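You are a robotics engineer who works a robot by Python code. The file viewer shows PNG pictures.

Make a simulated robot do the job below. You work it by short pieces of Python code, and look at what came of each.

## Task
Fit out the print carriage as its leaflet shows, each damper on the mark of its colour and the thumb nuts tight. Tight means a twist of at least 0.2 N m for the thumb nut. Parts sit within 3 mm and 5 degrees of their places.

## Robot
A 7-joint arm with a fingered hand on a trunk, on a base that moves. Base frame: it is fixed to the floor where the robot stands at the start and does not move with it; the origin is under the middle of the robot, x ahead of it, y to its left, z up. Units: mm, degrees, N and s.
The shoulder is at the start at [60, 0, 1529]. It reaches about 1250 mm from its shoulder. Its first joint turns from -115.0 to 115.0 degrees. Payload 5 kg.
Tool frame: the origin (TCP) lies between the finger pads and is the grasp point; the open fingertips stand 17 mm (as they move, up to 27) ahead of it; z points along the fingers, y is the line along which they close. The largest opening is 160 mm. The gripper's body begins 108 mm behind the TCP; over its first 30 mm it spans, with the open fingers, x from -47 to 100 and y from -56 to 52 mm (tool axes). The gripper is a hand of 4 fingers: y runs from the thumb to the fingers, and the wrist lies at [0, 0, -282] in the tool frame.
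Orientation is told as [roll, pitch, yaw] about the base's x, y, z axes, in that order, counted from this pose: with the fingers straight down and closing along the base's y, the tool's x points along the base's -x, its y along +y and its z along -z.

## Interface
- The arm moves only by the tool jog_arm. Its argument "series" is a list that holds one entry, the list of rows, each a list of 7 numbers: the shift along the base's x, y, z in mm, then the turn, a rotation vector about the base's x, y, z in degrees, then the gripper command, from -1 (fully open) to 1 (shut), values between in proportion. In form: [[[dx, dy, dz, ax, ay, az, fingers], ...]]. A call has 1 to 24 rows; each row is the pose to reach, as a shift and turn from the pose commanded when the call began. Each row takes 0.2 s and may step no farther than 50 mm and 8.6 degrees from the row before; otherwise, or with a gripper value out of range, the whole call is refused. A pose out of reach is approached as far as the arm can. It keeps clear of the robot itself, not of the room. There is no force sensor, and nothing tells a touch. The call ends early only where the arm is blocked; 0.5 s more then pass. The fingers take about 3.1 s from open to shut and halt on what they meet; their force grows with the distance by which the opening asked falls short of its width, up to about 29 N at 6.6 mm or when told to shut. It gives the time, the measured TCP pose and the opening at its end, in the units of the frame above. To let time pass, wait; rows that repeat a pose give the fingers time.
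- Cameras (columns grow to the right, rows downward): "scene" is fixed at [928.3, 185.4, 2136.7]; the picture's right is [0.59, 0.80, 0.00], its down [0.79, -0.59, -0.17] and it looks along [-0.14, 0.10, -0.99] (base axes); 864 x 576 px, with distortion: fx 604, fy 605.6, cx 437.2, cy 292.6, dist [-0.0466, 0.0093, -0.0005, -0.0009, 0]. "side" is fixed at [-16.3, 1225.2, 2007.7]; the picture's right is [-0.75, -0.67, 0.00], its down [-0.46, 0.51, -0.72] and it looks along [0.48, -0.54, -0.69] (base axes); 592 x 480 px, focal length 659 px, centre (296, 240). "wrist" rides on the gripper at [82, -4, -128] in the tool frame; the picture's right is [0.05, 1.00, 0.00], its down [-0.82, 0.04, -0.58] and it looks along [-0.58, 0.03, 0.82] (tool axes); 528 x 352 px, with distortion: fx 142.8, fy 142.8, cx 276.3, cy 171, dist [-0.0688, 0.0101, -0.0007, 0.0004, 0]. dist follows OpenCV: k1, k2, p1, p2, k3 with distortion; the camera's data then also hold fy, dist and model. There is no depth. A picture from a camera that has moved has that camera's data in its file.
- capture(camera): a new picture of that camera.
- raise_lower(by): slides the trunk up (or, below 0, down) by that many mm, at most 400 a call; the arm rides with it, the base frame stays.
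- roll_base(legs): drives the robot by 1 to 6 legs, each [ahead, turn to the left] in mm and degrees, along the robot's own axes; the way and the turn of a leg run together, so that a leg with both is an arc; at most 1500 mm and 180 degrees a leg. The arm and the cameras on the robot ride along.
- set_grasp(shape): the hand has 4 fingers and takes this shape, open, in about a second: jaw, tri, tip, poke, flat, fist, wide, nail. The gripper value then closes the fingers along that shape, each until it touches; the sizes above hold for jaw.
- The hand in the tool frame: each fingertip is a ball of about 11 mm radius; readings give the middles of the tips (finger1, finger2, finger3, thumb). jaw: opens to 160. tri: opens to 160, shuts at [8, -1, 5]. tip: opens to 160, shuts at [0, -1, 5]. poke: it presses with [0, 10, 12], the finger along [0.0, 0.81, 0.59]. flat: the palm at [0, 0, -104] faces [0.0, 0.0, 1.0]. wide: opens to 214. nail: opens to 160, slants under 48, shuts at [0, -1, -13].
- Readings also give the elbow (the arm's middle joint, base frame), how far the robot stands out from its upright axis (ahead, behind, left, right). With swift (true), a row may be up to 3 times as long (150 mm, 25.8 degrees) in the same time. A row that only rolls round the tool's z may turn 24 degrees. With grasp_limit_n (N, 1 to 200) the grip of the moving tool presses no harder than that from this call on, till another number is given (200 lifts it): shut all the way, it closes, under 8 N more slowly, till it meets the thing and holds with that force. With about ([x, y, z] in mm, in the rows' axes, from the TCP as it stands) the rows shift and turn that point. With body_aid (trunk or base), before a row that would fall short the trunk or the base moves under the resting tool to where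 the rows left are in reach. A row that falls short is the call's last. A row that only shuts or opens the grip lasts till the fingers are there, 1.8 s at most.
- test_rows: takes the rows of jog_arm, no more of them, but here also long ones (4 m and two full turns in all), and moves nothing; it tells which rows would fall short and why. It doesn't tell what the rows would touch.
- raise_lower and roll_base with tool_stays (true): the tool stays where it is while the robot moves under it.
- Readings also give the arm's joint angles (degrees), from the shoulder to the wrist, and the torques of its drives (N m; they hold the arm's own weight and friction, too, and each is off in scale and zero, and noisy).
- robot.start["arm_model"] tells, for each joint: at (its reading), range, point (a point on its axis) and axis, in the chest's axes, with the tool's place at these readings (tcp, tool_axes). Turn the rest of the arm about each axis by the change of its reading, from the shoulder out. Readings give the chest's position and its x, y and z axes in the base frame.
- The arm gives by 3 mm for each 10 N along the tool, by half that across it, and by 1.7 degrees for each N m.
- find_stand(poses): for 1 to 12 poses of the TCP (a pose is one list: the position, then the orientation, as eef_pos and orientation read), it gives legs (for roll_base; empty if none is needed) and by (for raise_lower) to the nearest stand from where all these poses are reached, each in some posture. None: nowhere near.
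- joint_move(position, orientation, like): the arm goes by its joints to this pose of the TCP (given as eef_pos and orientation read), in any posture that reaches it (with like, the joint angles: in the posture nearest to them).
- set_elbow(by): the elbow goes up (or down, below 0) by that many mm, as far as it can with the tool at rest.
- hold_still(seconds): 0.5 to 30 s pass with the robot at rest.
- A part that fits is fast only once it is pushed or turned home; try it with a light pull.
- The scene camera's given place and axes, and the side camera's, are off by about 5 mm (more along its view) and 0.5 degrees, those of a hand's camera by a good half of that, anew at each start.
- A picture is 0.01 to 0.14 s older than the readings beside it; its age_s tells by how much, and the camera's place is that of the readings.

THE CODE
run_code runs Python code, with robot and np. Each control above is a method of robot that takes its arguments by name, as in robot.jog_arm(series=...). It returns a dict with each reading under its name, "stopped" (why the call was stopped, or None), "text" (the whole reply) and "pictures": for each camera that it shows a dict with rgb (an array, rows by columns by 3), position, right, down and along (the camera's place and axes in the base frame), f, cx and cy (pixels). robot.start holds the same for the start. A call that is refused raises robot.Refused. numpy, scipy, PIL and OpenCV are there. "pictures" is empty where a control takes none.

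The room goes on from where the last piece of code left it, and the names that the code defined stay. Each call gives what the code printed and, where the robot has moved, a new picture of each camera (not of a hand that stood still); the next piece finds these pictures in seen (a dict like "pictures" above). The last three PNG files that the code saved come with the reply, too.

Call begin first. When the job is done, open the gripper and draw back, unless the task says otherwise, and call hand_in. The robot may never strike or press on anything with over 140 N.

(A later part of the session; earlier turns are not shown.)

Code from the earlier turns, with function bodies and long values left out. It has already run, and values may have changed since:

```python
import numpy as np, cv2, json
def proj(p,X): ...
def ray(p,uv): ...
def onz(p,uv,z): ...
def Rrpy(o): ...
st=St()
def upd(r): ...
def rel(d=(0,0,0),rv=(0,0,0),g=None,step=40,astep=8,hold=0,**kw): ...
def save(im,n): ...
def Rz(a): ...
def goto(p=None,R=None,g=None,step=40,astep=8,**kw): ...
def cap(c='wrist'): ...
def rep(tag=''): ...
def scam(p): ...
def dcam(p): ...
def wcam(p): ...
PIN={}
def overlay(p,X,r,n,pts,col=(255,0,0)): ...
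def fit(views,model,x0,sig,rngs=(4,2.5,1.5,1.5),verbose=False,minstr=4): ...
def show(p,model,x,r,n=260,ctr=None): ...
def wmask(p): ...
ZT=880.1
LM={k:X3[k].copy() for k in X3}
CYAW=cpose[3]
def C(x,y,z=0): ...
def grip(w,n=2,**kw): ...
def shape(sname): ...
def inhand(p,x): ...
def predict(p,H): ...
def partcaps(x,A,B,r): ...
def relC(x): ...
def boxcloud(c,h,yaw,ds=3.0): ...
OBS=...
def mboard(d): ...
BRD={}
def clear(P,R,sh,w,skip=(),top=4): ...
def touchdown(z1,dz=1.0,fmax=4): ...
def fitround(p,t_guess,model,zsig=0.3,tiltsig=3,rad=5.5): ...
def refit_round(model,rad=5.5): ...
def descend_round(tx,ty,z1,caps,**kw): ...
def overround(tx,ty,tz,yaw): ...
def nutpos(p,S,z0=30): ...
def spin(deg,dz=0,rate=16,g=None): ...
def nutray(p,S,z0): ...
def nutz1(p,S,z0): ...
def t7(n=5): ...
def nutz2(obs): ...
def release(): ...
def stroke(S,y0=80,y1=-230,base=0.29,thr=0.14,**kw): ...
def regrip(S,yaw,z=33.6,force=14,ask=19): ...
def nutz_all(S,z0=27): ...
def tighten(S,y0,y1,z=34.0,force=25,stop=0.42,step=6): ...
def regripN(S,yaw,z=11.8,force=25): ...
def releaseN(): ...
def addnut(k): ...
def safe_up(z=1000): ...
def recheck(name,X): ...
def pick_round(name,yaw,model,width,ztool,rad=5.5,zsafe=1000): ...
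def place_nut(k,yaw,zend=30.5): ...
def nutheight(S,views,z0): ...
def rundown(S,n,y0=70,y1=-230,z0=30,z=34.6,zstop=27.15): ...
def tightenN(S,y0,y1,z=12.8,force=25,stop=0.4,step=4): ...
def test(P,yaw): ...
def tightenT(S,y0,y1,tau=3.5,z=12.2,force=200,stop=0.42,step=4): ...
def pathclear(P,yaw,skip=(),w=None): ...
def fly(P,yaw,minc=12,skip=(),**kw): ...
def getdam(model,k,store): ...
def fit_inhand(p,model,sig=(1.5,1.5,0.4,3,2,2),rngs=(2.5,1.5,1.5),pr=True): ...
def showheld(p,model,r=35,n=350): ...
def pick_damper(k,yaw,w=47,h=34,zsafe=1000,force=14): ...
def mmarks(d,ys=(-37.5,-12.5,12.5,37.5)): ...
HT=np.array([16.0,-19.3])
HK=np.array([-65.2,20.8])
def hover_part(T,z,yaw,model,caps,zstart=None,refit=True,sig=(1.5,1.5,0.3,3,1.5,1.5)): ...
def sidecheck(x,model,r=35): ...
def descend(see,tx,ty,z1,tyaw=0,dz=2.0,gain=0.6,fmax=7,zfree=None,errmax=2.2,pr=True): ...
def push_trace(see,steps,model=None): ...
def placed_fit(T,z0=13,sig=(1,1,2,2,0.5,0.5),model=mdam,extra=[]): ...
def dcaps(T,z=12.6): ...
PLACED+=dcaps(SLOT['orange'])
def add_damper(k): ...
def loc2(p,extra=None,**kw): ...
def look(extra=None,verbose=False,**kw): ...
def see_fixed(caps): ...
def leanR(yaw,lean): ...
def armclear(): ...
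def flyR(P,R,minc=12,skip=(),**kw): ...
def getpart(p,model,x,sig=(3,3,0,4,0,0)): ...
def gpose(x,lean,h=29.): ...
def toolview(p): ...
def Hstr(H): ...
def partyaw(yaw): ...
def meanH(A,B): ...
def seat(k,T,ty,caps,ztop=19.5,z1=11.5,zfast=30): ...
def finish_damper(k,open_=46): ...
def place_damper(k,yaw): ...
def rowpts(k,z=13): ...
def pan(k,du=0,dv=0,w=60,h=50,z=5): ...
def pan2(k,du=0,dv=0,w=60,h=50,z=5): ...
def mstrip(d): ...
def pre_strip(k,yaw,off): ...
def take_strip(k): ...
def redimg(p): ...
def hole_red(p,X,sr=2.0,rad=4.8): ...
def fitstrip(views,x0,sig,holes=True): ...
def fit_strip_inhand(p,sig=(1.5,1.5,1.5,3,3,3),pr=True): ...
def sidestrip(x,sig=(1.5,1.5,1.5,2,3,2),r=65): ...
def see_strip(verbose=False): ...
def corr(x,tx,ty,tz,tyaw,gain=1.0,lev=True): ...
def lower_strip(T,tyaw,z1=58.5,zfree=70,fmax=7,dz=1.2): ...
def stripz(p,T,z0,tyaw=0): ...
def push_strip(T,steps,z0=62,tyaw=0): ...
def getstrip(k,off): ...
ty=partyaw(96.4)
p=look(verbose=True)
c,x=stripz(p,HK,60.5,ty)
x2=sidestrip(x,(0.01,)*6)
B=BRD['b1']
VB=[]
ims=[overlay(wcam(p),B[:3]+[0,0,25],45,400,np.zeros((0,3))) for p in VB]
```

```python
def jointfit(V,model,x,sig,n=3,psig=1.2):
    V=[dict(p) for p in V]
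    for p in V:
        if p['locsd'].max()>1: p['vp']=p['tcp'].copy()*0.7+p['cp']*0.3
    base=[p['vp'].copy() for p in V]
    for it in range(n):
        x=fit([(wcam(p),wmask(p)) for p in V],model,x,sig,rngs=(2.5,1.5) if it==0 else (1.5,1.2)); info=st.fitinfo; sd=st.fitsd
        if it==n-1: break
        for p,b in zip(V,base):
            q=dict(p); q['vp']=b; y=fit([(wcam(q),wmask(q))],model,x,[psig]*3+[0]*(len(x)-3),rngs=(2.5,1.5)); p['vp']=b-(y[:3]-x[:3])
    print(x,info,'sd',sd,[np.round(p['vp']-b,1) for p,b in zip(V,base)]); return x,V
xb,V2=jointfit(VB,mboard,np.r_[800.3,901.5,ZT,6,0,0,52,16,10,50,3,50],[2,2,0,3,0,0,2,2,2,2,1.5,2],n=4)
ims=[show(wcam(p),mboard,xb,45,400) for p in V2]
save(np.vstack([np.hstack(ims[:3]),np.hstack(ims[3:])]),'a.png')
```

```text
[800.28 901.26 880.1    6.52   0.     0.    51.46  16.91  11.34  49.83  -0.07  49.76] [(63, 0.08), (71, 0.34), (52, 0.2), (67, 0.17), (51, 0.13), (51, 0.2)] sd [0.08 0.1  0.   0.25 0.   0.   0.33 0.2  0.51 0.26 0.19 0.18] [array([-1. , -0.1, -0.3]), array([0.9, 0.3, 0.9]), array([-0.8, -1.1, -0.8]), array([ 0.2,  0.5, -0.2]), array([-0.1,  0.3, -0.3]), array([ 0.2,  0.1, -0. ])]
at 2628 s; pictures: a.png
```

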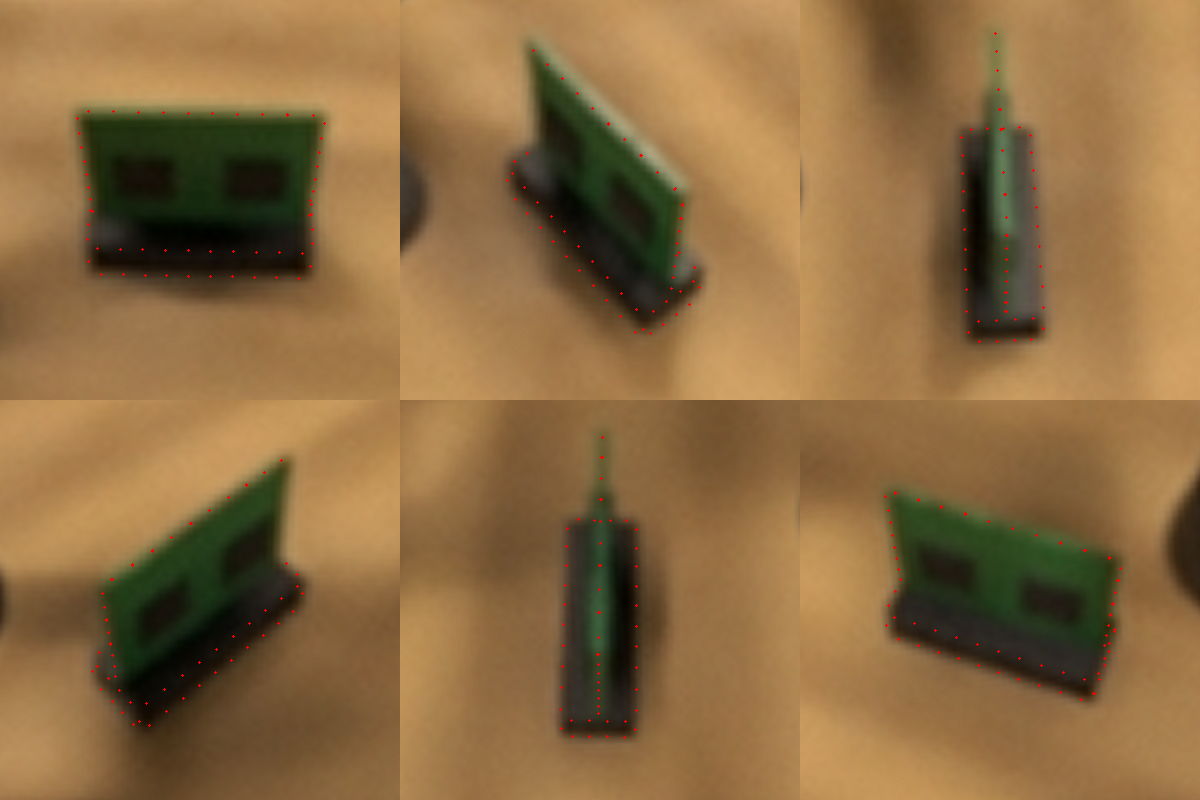

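```python
BD=[51.6,17.0,11.0,49.9,0.2,49.8]; BRD['b1']=xb[:6].copy(); BRD['b2']=BRD['b2'][:6].copy()
PB={'L':np.array([92.64,55.35]),'R':np.array([92.65,-54.72])}
for k in ('b1','b2'):
    x=BRD[k]
    for yw in (x[3],x[3]-180):
        print(k,yw,clear(x[:3]+[0,0,45],yw,'tip',62,(k,)), robot.test_rows(series=[[list(x[:3]+[0,0,45]-st.cp)+[0,0,yw-st.yaw,st.g]]])['text'][:150].split('\n')[0])
for k in PB: print(k,clear(C(*PB[k],45),CYAW,'tip',62,('bpins',)))
print(PIN)
```

```text
b1 6.521736746695317 [(20.1, 'leaflet2'), (104.7, 'rack'), (163.1, 'b2'), (196.4, 'pul2')] every row is in reach
b1 -173.47826325330468 [(77.0, 'leaflet2'), (102.1, 'rack'), (132.2, 'pul2'), (141.1, 'b2')] every row is in reach
b2 12.33759484374385 [(92.0, 'tubes'), (98.1, 'pul2'), (100.4, 'leaflet2'), (126.6, 'b1')] every row is in reach
b2 -167.66240515625614 [(46.2, 'pul2'), (50.5, 'tubes'), (160.2, 'leaflet2'), (160.3, 'b1')] every row is in reach
L [(27.6, 'plate'), (33.1, 'studPL'), (43.5, 'd_green'), (43.9, 'd_orange')]
R [(27.5, 'plate'), (30.1, 'stripT'), (33.8, 'd_orange'), (34.5, 'studTL')]
{'bL1': array([92.64, 71.28,  4.41]), 'bL2': array([92.64, 39.4 ,  4.46]), 'bR1': array([ 92.65, -38.69,   4.23]), 'bR2': array([ 92.66, -70.75,   4.19]), 's1': array([ -90.16, -126.51,    5.21]), 's2': array([ -90.18, -142.46,    5.2 ])}
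at 2628 s; pictures: scene, wrist, side
```

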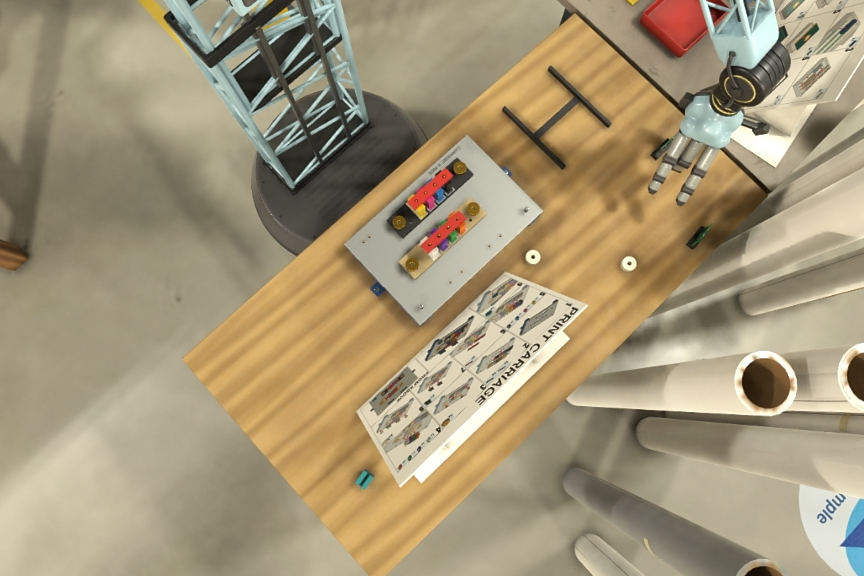

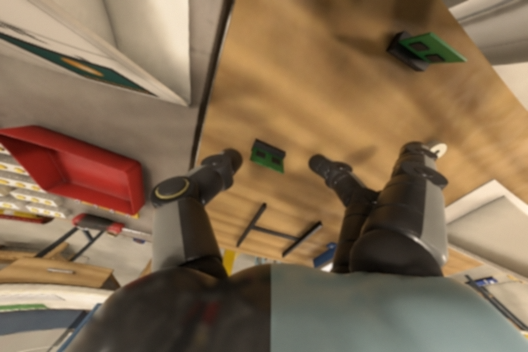

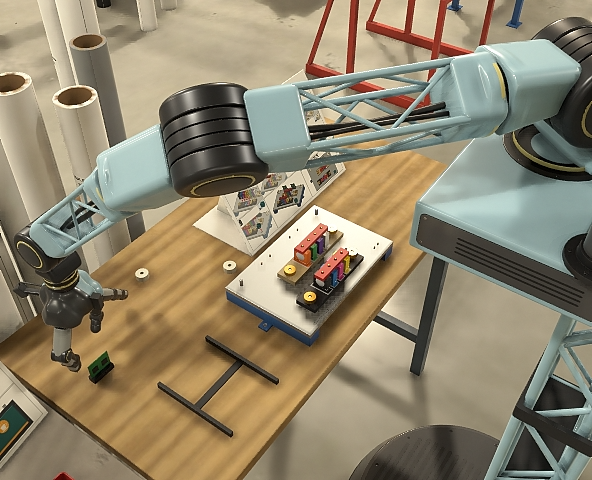

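```python
def lookr():
    p=look()
    if p['locsd'].max()>0.9: p['vp']=p['tcp']*0.7+p['cp']*0.3
    return p
def centre_on(x,model,h,yaw,n=3,tol=0.5,off=(0,0.5),sig=(3,3,0.7,3,0,0)):
    R=Rrpy([0,0,yaw])
    for i in range(n+1):
        p=lookr(); x0=x.copy(); x0[2]=st.z0; x=fit([(wcam(p),wmask(p))],model,x0,sig,rngs=(3,2,1.5)); e=np.r_[x[:2]+(R@np.r_[off,0])[:2],x[2]+h]-p['vp']
        if (np.abs(e[:2]).max()<tol and abs(e[2])<1.2) or i==n: break
        assert np.linalg.norm(e)<15 and st.fitinfo[0][0]>20,(e,st.fitinfo)
        rel(e*(0.8 if np.linalg.norm(e)<2 else 1))
    print('centre',x[:4],'left',e,st.fitinfo,st.fitsd[:4]); return x
def pre_board(k,yaw):
    x=BRD[k]; st.z0=ZT; grip(62,2,grasp_limit_n=6); print(fly(np.r_[x[:2],max(st.cp[2],ZT+90)],yaw)); goto(x[:3]+[0,0,85],yaw,step=20)
    x=centre_on(x,mboard,80,yaw,n=1,tol=1); yaw=yaw+((x[3]-yaw+90)%180-90); goto(st.cp+[0,0,-30],yaw,step=10); st.yaw=yaw
    x=centre_on(x,mboard,45,yaw,n=3,tol=0.4); st.H=inhand(st.p,x); print('before',Hstr(st.H)); BRD[k]=x
    d=dcam(cap('side')); save(np.hstack([showheld(st.p,mboard,45,450),show(d,mboard,x,45,450)]),'a.png')
pre_board('b1',-173.5); rep()
```

```text
(23.9, 'b1')
centre [799.72 900.8  880.3    6.38] left [-0.06  0.38  0.86] [(68, 0.2)] [0.33 0.2  0.61 0.74]
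centre [800.23 900.97 880.34   6.36] left [-0.21  0.52 -0.09] [(67, 0.19)] [0.35 0.24 0.6  0.77]
before [  0.17  -0.92 -45.09 179.77  -0.15   0.02]
 t 2634.7 cmd [799.55 900.08 925.27] [   0.      0.   -173.62] err [ 1.35 -0.18  0.23  0.2   0.02  0.22] w 62.1 q [-56.1, 89.3, -38.0, 67.2, 62.9, 43.8, 91.2]
at 2635 s; pictures: scene, wrist, side, a.png
```

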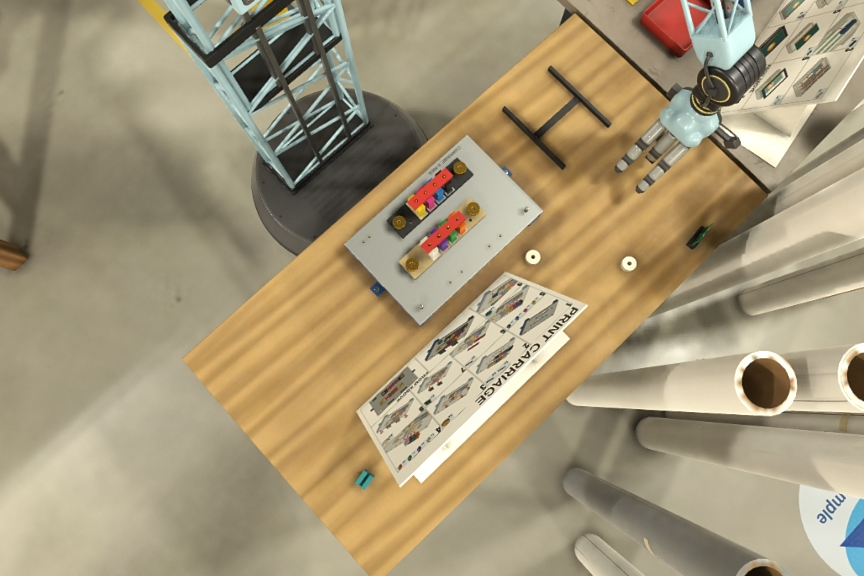

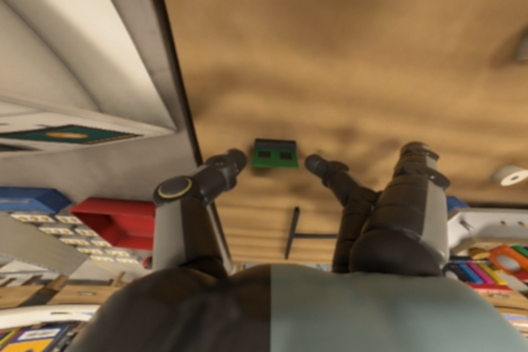

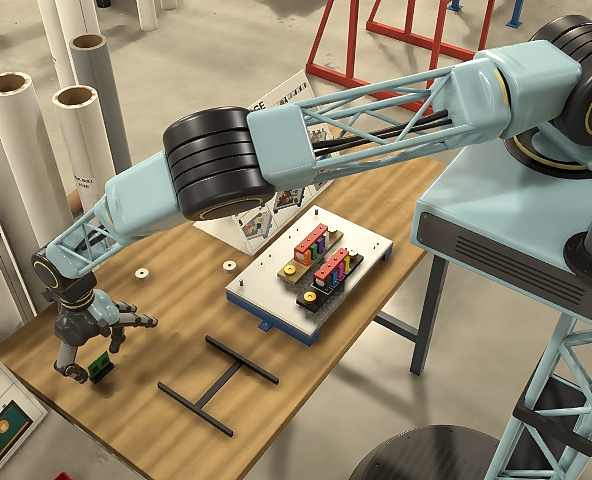

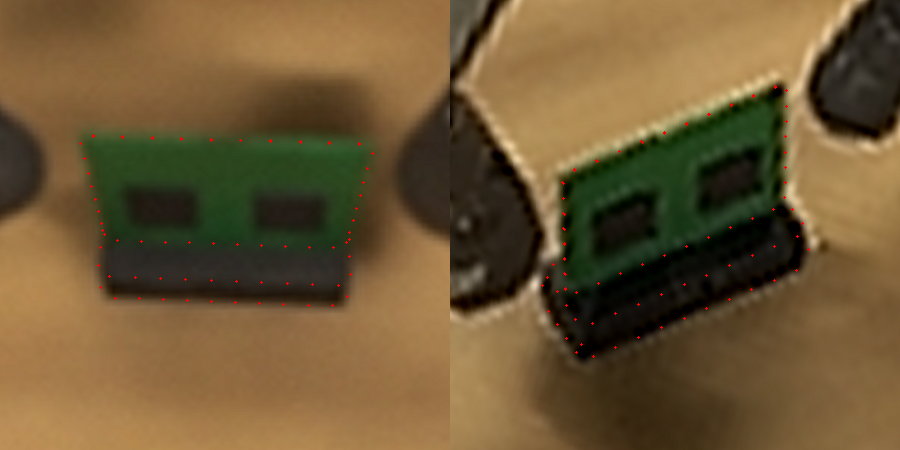

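```python
def take_board(k,force=12):
    ims=[]; grip(0,3,grasp_limit_n=6); grip(0,1,grasp_limit_n=force); p=look(); st.H=fit_inhand(p,mboard,(1.5,1.5,0.2,3,0.5,0.5)); ims.append(showheld(p,mboard,45,400)); print(p['r']['fingertips'])
    rel((0,0,12),step=6); p=look(); st.H=fit_inhand(p,mboard,(1.5,1.5,0.3,3,2,2)); ims.append(showheld(p,mboard,45,400)); OBS.pop(k,None)
    d=dcam(cap('side')); p['vp']=p['tcp']; ims.append(show(d,mboard,predict(p,st.H),45,400)); save(np.hstack(ims),'a.png')
take_board('b1')
```

```text
in hand [   0.17    0.71  -45.08 -179.82   -0.09   -0.12] [(51, 0.17)] sd [0.26 0.25 0.2  0.88 0.49 0.37] w 44.9
[[29.8, 101.7, 1.7], [-0.2, 33.1, 6.4], [-29.5, 95.0, 3.9], [-0.3, -33.8, 4.1]]
in hand [   0.12    0.69  -45.08 -179.85    0.02   -0.26] [(50, 0.09)] sd [0.3  0.35 0.29 1.09 1.5  0.43] w 45.0
at 2638 s; pictures: scene, wrist, side, a.png
```

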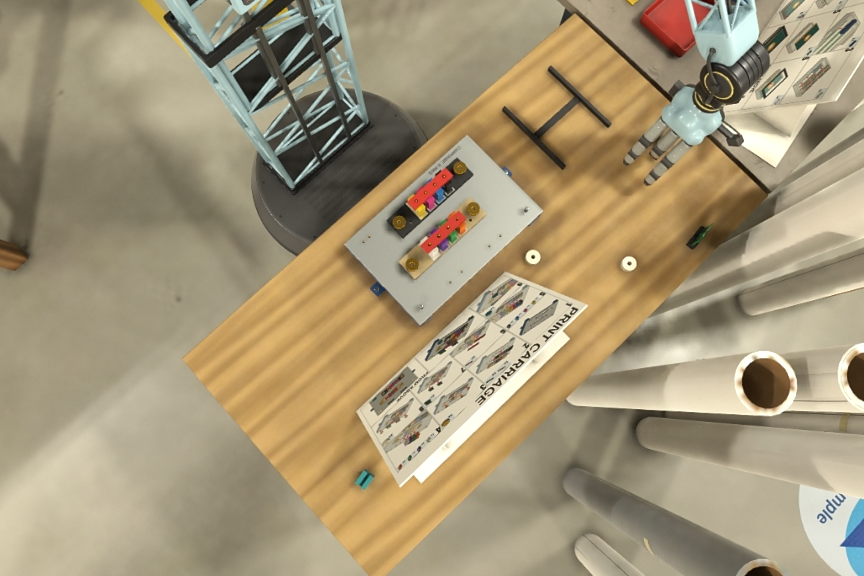

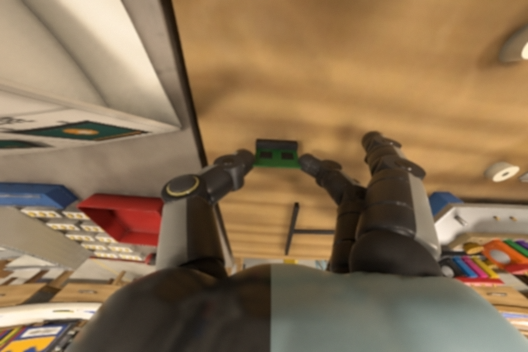

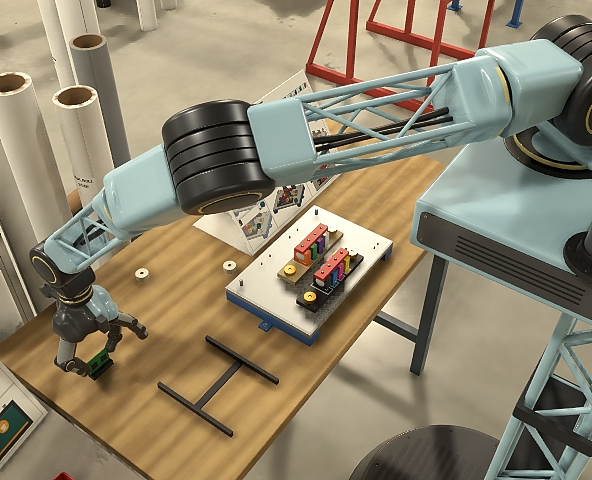

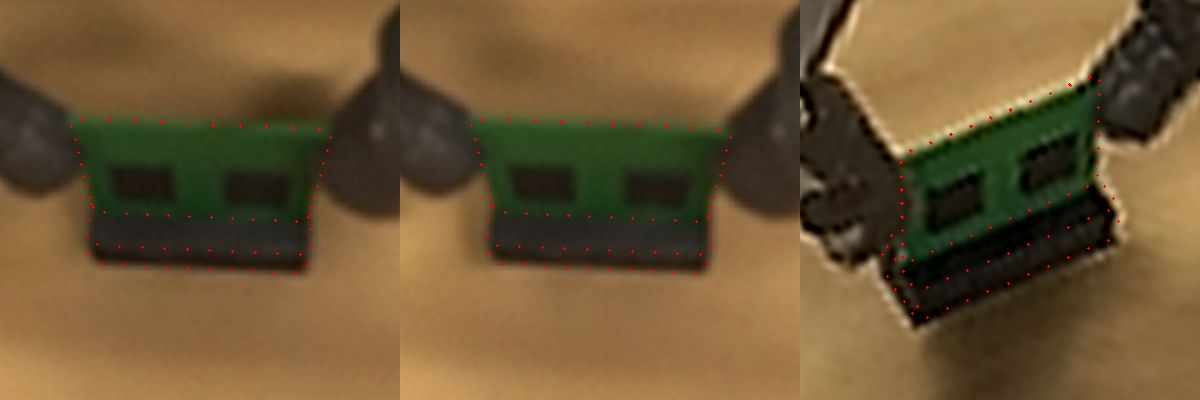

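```python
BCAPS=[((0,-20,6),(0,20,6),14),((0,-20,26),(0,20,26),12),((0,-20,44),(0,20,44),11)]
rel((0,0,60),step=15); safe_up(1060); print(fly((740,720,1065),-85,step=35)); print(fly((730,600,1065),6.4,step=35)); upd(robot.set_elbow(by=300))
print(fly(C(*PB['R'],140),6.4,step=35)); upd(robot.set_elbow(by=300)); p=look(); H0=st.H; st.H=fit_inhand(p,mboard,(1.5,1.5,0.3,3,2,2))
x,ty=hover_part(PB['R'],22,6.4,mboard,BCAPS,zstart=55,refit=False); print(ty); Hw=fit_inhand(st.p,mboard,(1.5,1.5,0.3,3,2,2)); x2=sidecheck(x,mboard,45); H2=inhand(st.p,x2); print(Hstr(H0),Hstr(st.H),Hstr(H2),sep='\n'); rep()
```

```text
(139.0, 'leaflet2')
(109.3, 'studPL')
(86.0, 'stripT')
in hand [   0.14    0.47  -45.13 -179.9     0.33   -0.47] [(59, 0.15)] sd [0.28 0.37 0.29 1.06 1.55 0.4 ] w 45.0
loc [ 0.26  0.25  0.35  0.2  -0.09  0.07] sd [0.24 0.25 0.17] edges 62 0.08 pts 1 0.02 | read [0.93 0.38 0.56]
hover [ 92.56 -54.23  21.23 180.    -0.19   0.11]
-180
in hand [   0.02    0.44  -45.19 -179.96    0.44   -0.64] [(60, 0.17)] sd [0.29 0.37 0.29 1.07 1.52 0.42] w 45.0
multi [ 92.44 -54.41  21.1  179.61   0.35  -0.12] [(59, 0.16), (33, 0.18), (0, 0)]
[   0.12    0.69  -45.08 -179.85    0.02   -0.26]
[   0.14    0.47  -45.13 -179.9     0.33   -0.47]
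[  0.02   0.29 -45.27 179.71   0.88  -0.69]
 t 2653.5 cmd [762.07 360.72 984.74] [ 0.33 -0.47  6.23] err [ 0.93  0.38  0.56 -0.11 -0.15 -0.03] w 45.0 q [9.7, 64.7, 0.6, 112.6, -6.6, 2.1, -92.3]
at 2653 s; pictures: scene, wrist, side, a.png
```

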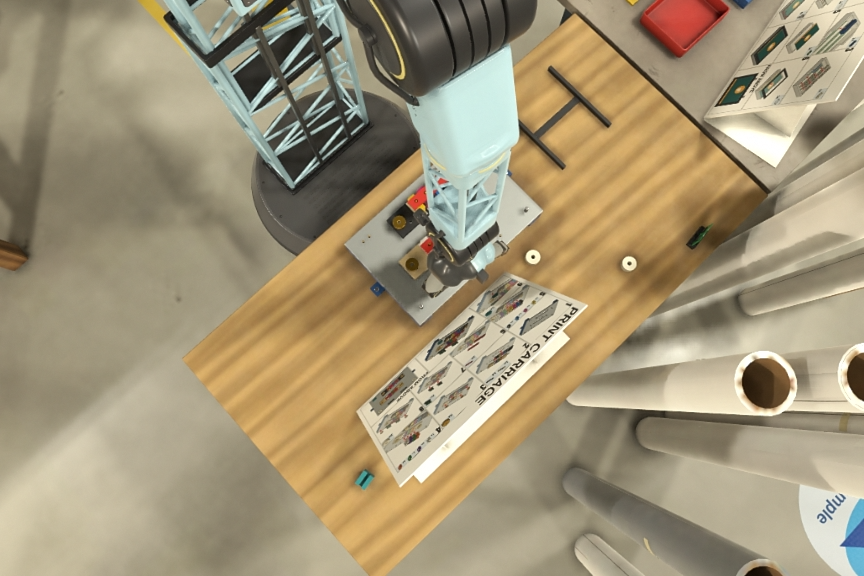

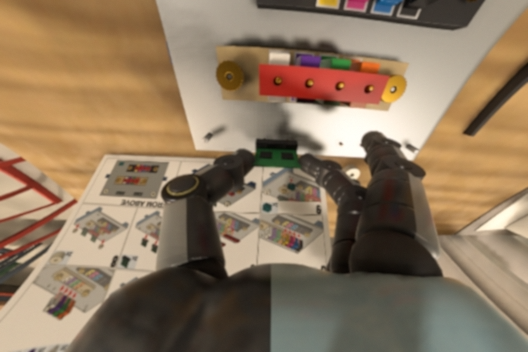

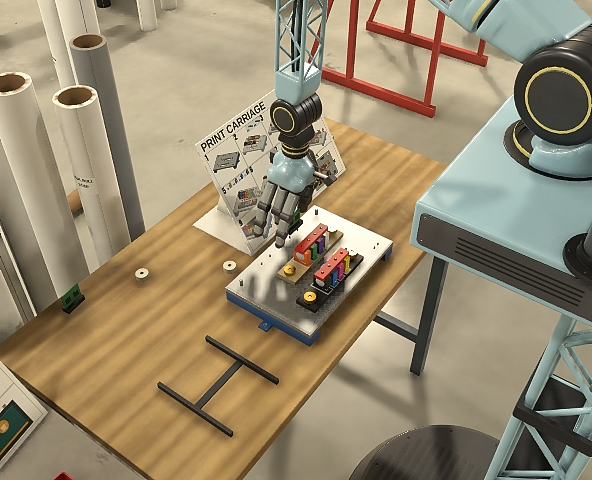

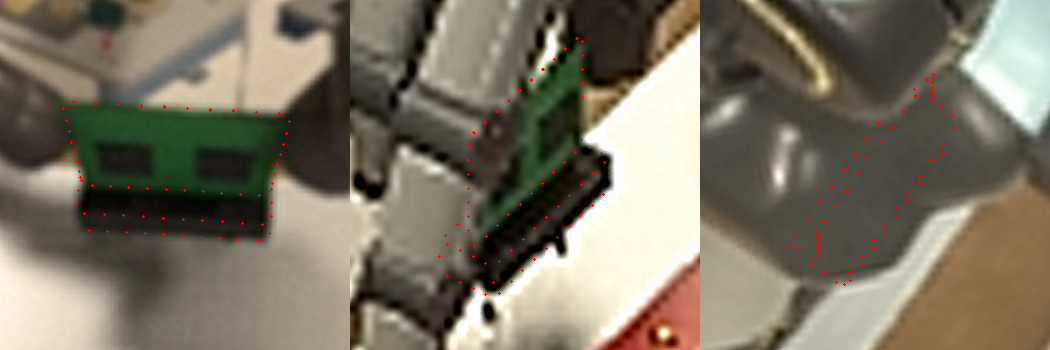

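```python
a0=robot.start['pictures']['scene']['rgb']; a1=seen['scene']['rgb']
def big(a,x0,y0,x1,y1,z): return cv2.resize(a[y0:y1,x0:x1],None,fx=z,fy=z,interpolation=cv2.INTER_CUBIC)
save(np.hstack([big(a0,620,0,864,220,3),big(a1,620,0,864,220,3)]),'b.png')
d0=robot.start['pictures']['side']['rgb']; d1=seen['side']['rgb']
save(np.hstack([big(d0,0,300,180,480,3),big(d1,0,300,180,480,3)]),'c.png')
print(OBS['leaflet2'].min(0),OBS['leaflet2'].max(0))
ims=[p['rgb'] for p in VB]; save(np.vstack([np.hstack(ims[:3]),np.hstack(ims[3:])]),'a.png')
```

```text
[ 690. 1030.  880.] [1000. 1150. 1150.]
at 2653 s; pictures: b.png, c.png, a.png
```

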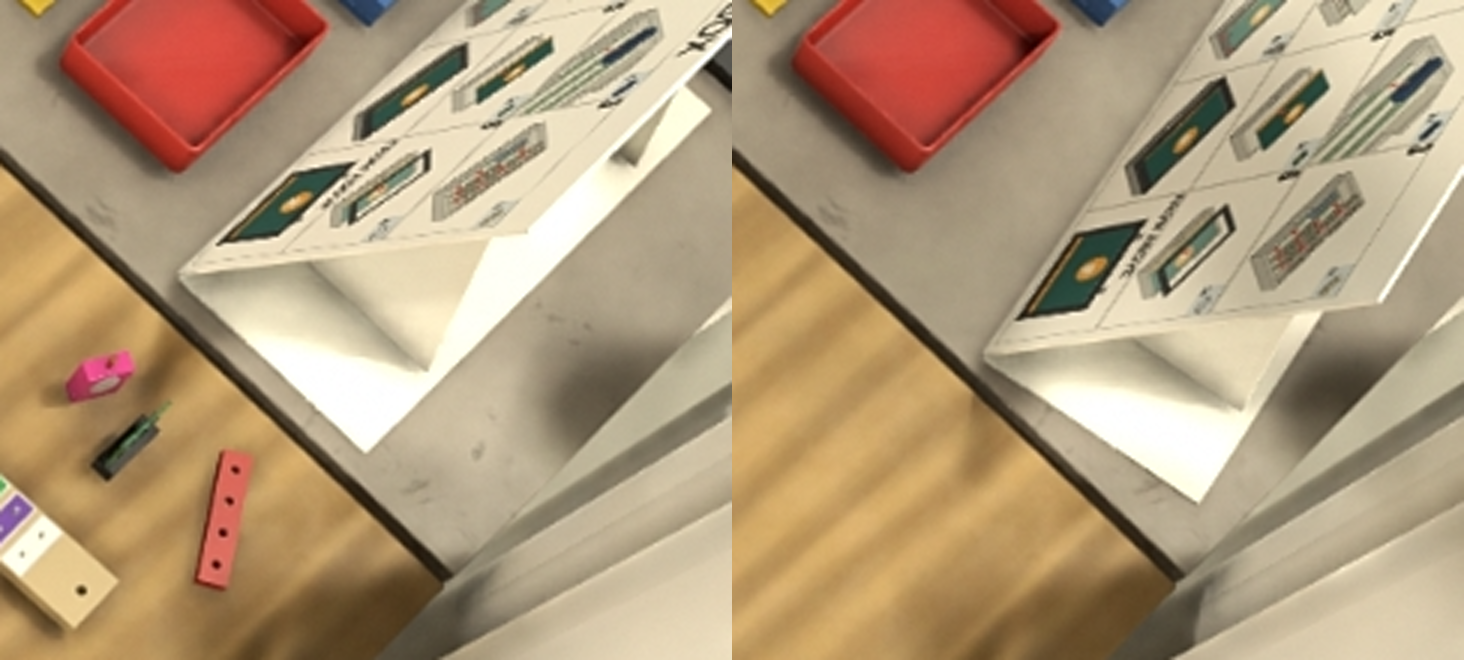

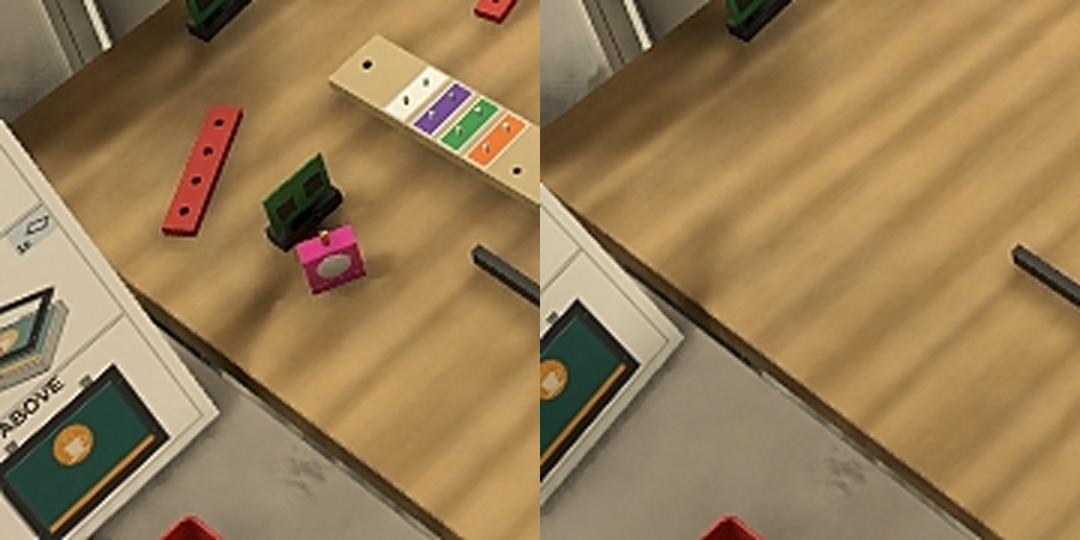

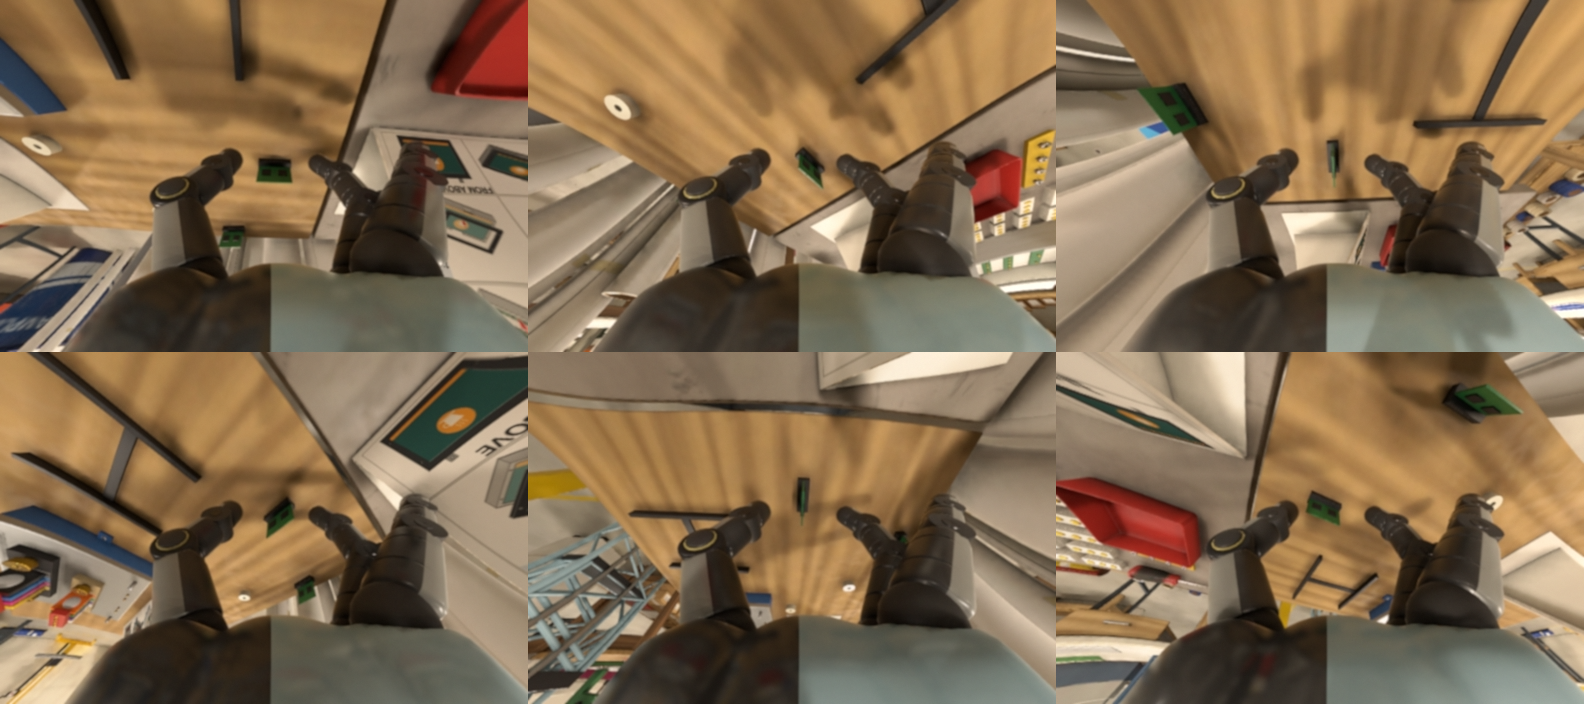

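```python
s0=scam(robot.start['pictures']['scene']); d0=dcam(robot.start['pictures']['side']); s1=scam(seen['scene']); d1=dcam(seen['side'])
def tri2(obs):
    A=np.zeros((3,3)); b=np.zeros(3)
    for c,uv in obs:
        d=ray(c,np.array(uv,float))[0]; M=np.eye(3)-np.outer(d,d)/(d@d); A+=M; b+=M@c['position']
    return np.linalg.solve(A,b)
A0=tri2([(s0,(679.7,91.3)),(d0,(72.4,437.0))]); A1=tri2([(s1,(704.0,119.0)),(d1,(47.4,412.4))]); print(A0,A1)
zN=A0[2]
B0=onz(s0,np.array([742.0,150.3]),zN); B1=onz(s1,np.array([775.0,167.3]),zN); C0=onz(s0,np.array([856.3,36.0]),zN); print(B0,B1,C0,np.linalg.norm(B0-A0),np.linalg.norm(B1-A1),np.linalg.norm(C0-B0))
an=lambda v:np.degrees(np.arctan2(v[1],v[0])); dA=an(B1-A1)-an(B0-A0); ctr0=(A0+C0)/2; ctr1=A1+Rz(dA)@(ctr0-A0); print(an(B0-A0),an(B1-A1),dA,ctr0,ctr1,ctr1-ctr0)
ims=[]
for p in VB:
    im=np.ascontiguousarray(p['rgb'].copy()); w=wcam(p)
    for P,col in[(A0,(0,255,0)),(B0,(0,255,0)),(A1,(0,0,255)),(B1,(0,0,255))]:
        q=proj(w,P)[0]
        if np.abs(q).max()<2000: cv2.circle(im,(int(q[0]),int(q[1])),3,col,-1)
    ims.append(im); print(p['r']['elbow'] if 'elbow' in p['r'] else [k for k in p['r']], p['tcp'],p['r']['fingertips'])
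save(np.vstack([np.hstack(ims[:3]),np.hstack(ims[3:])]),'a.png')
```

```text
[ 720.4  1025.71  883.71] [ 802.59 1027.55  881.63]
[ 909.56 1047.76  883.71] [ 983.18 1081.82  883.71] [ 861.11 1461.23  883.71] 190.43522851585087 188.57898755083025 416.30079549436124
6.64871879915711 16.72723003867631 10.078511239519202 [ 790.76 1243.47  883.71] [ 833.75 1254.26  881.63] [42.99 10.79 -2.07]
[549.1, 756.6, 1623.2] [756.4 896.3 955.7] [[30.4, 124.5, -15.0], [0.4, 44.8, 6.2], [-30.3, 125.3, -15.4], [-0.5, -47.7, 4.1]]
[599.7, 702.7, 1629.1] [784.5 863.3 954.9] [[30.4, 124.5, -15.0], [0.4, 44.8, 6.2], [-30.3, 125.3, -15.4], [-0.5, -47.7, 4.1]]
[628.0, 670.5, 1616.7] [805.2 872.8 954.3] [[30.4, 124.5, -15.0], [0.4, 44.8, 6.2], [-30.3, 125.3, -15.4], [-0.5, -47.7, 4.1]]
[521.3, 783.2, 1603.5] [769.1 918.5 954.3] [[30.4, 124.5, -15.0], [0.4, 44.8, 6.2], [-30.3, 125.3, -15.4], [-0.5, -47.7, 4.1]]
[506.3, 795.9, 1582.2] [801.2 911.4 960.6] [[30.4, 124.5, -15.0], [0.4, 44.8, 6.2], [-30.3, 125.3, -15.4], [-0.5, -47.7, 4.1]]
[490.4, 803.8, 1547.2] [825.8 904.4 959.8] [[30.4, 124.5, -15.0], [0.4, 44.8, 6.2], [-30.3, 125.3, -15.4], [-0.5, -47.7, 4.1]]
at 2653 s; pictures: a.png
```

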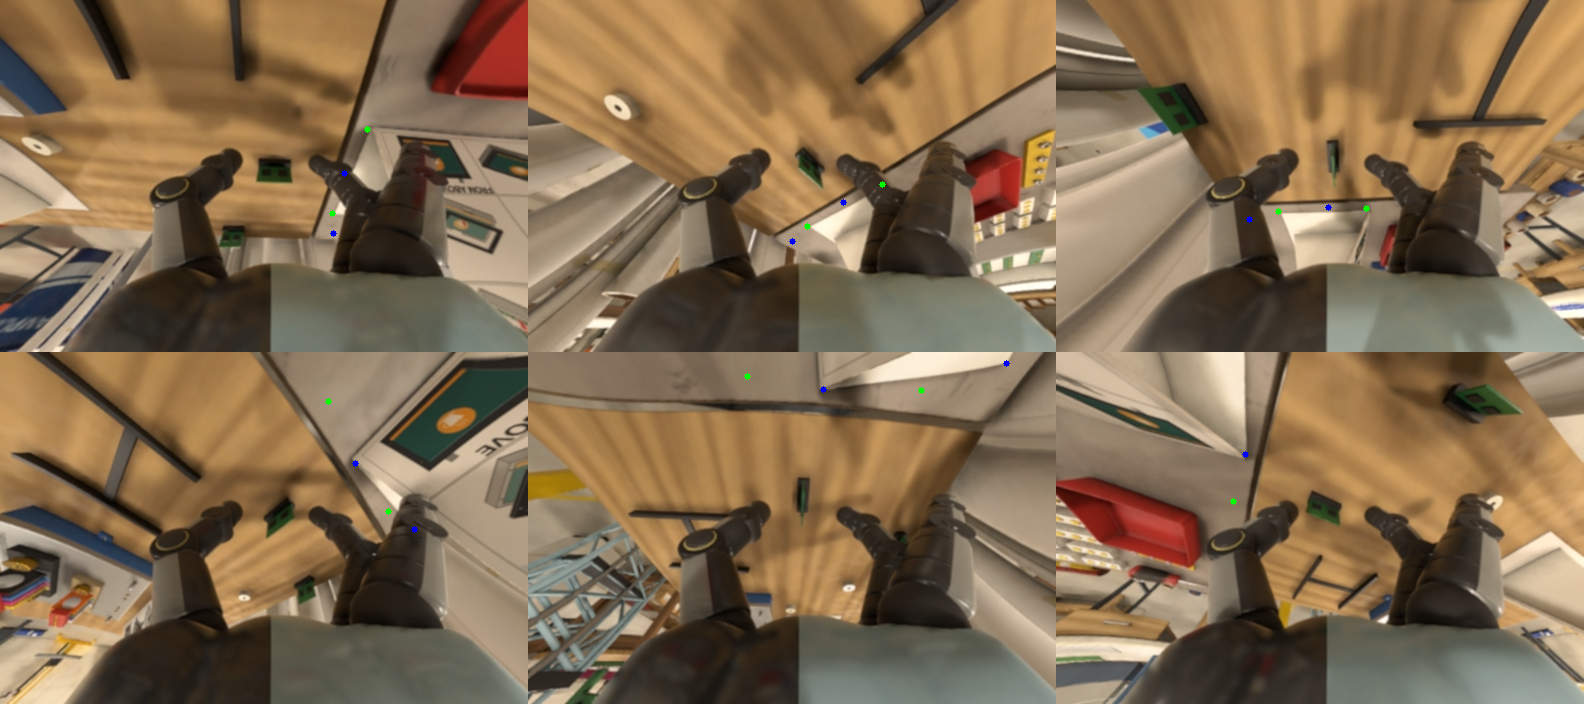

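```python
NB=dict(A0=A0,B0=B0,C0=C0,A1=A1,B1=B1)
st.H=meanH(meanH(st.H,H2),Hw)
LM.pop('BbR1',None); LM.pop('BbR2',None)
z=seat('b1',PB['R'],ty,BCAPS,ztop=9,z1=-0.5,zfast=16); st.ty=ty
x=predict(st.p,st.H); x2=sidecheck(x,mboard,45)
```

```text
(0.6 -0.5 z11.9 F0 e0.0) (-0.2 0.1 z10.3 F-3 e-0.6) (0.1 0.3 z9.2 F-3 e-0.7) (0.0 0.4 z9.4 F-0 e0.5) (-0.1 0.1 z7.3 F-3 e-0.6) (0.3 0.3 z6.2 F-4 e-0.7) (0.3 0.1 z4.8 F-3 e-1.2) (0.4 0.1 z3.5 F-2 e-1.4) (0.4 0.2 z3.6 F-2 e-0.3) (0.6 0.1 z2.3 F-3 e-0.6) (0.1 -0.6 z2.2 F-3 e0.3) (0.3 -0.5 z0.9 F-2 e0.0) (0.6 -0.4 z0.7 F2 e0.8) (0.6 -0.4 z0.0 F1 e1.1) (0.7 -0.4 z0.2 F1 e1.8) (0.7 -0.4 z0.2 F4 e2.4) contact
stop at [ 93.36 -55.15   0.16 179.92  -0.06   0.01]
multi [ 92.78 -54.87   1.09 179.94   0.21  -0.7 ] [(51, 0.13), (32, 0.22), (0, 0)]
at 2663 s; pictures: scene, wrist, side, a.png
```

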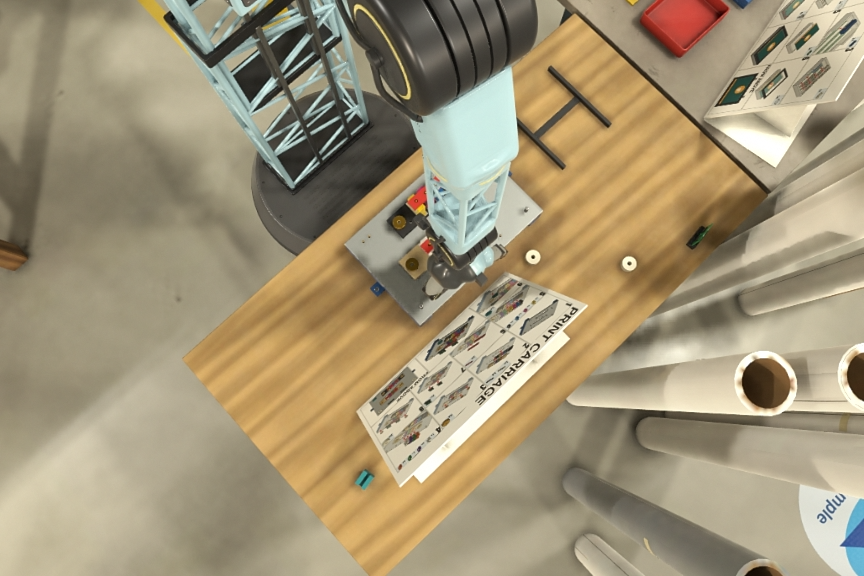

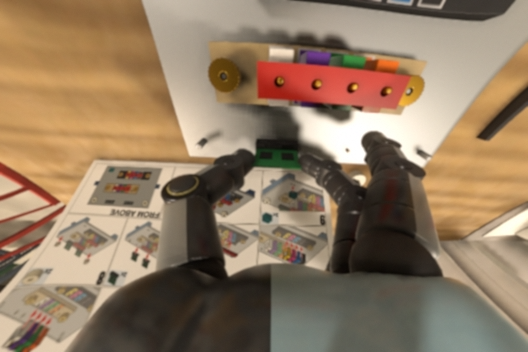

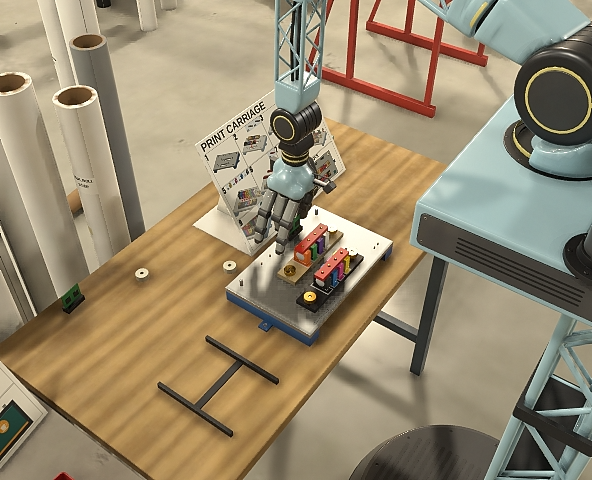

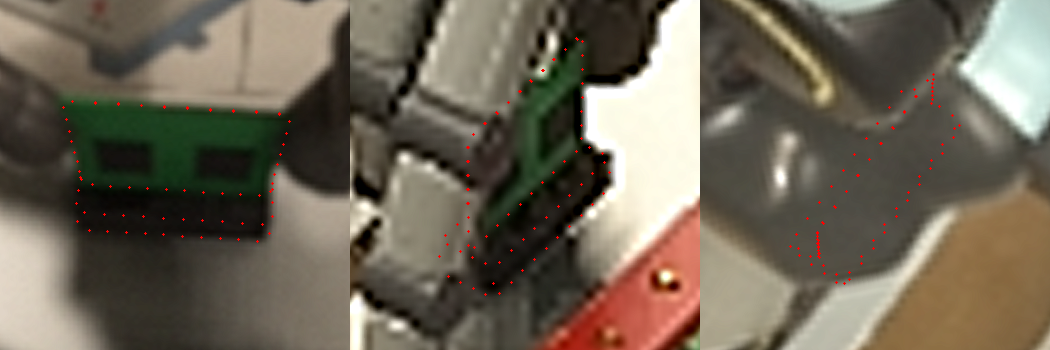

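```python
def finish_board(k,ty):
    T=PB[k]; grip(0,1,grasp_limit_n=20); rel((0,0,-2.5),step=1.3); see=see_fixed(BCAPS); x=see(); print('pushed',relC(getpart(st.p,mboard,x,(0.5,1,2,2,1,1))),st.p['y'][2])
    rel((0,0,4.2),step=1.4); grip(62,2,grasp_limit_n=10); rel((0,0,45),step=10)
    x=np.r_[C(*T,0.5),CYAW+ty,0,0]
    for c in BCAPS: PLACED.extend(partcaps(x,*c))
    OBS['board'+k]=np.vstack([boxcloud(C(*T,6),np.array([8.6,26,5.5]),CYAW),boxcloud(C(*T,31),np.array([3,25,20]),CYAW)])
    p=look(); x2=sidecheck(x,mboard,45)
finish_board('R',ty)
```

```text
pushed [  93.34  -54.75    0.14 -179.87   -0.03   -0.66] 4.138012076423593
multi [ 93.65 -55.53  -0.05 177.92   0.78   1.03] [(68, 0.15), (89, 0.28), (0, 0)]
at 2668 s; pictures: scene, wrist, side, a.png
```

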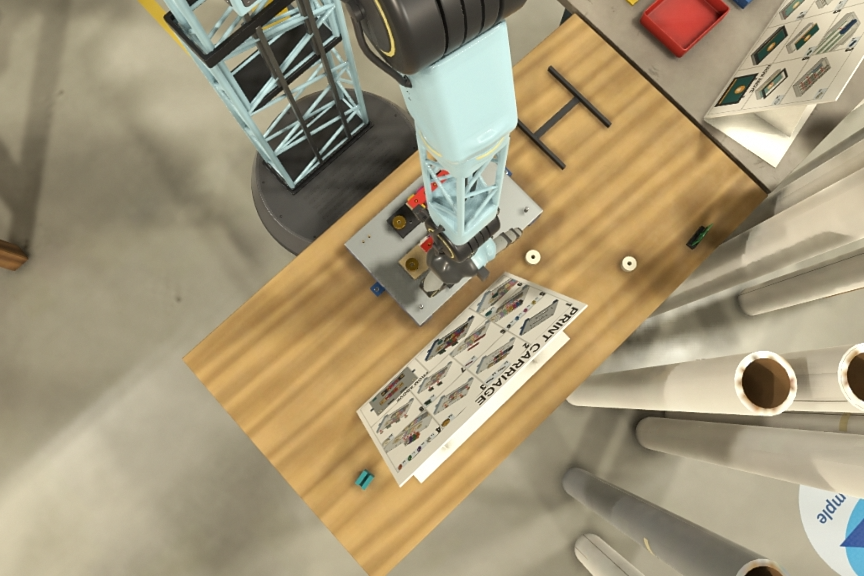

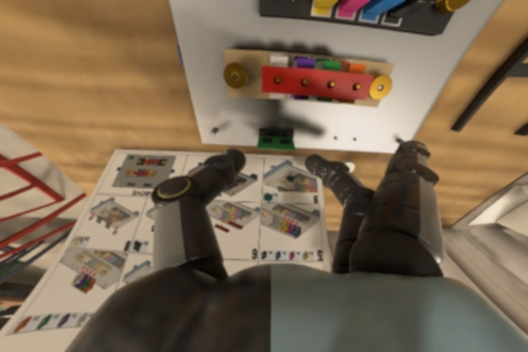

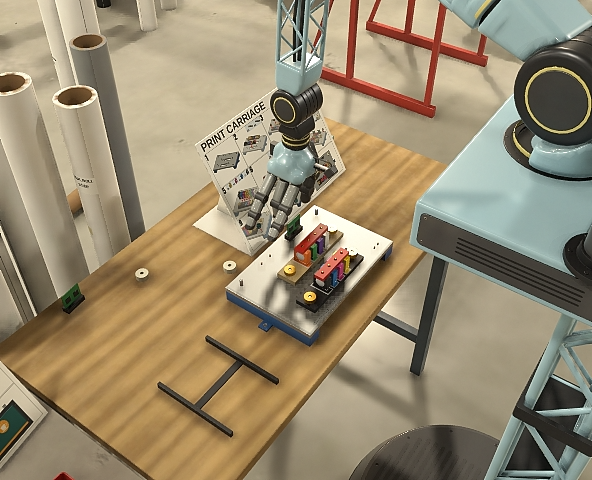

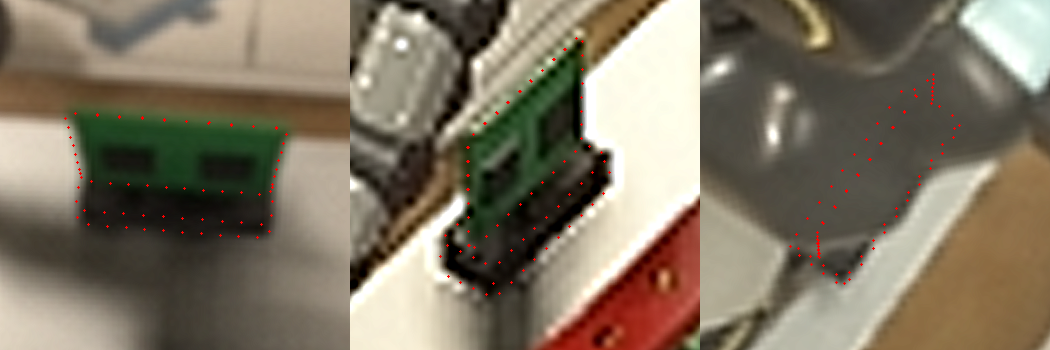

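```python
s1=scam(seen['scene']); u1=(B1-A1)/np.linalg.norm(B1-A1); v1=np.array([-u1[1],u1[0],0])
for nm,uv,z in [('strut foot',(790.7,135.7),885),('strut front',((1100-732)/3+620,345/3),885)]:
    P=onz(s1,np.array(uv),z); print(nm,P,(P-A1)@u1,(P-A1)@v1)
for z in (1140,1145,1150):
    P=onz(s1,np.array([835.7,100.7]),z); print('top',P,(P-A1)@u1,(P-A1)@v1)
ims=[big(VB[2]['rgb'],190,150,350,270,4),big(VB[5]['rgb'],40,0,200,120,4)]
save(np.hstack(ims),'a.png')
save(big(VB[4]['rgb'],260,0,528,100,4),'b.png')
```

```text
strut foot [ 949.62 1160.83  885.  ] 179.1945614212379 85.31588934192811
strut front [ 848.29 1104.49  885.  ] 65.94521788115487 60.52597866567255
top [ 943.98 1074.73 1140.  ] 151.8174742523265 4.492904240385059
top [ 943.87 1070.22 1145.  ] 150.46790987286096 0.20021249603330252
top [ 943.76 1065.7  1150.  ] 149.11834549339557 -4.092479248318482
at 2668 s; pictures: a.png, b.png
```

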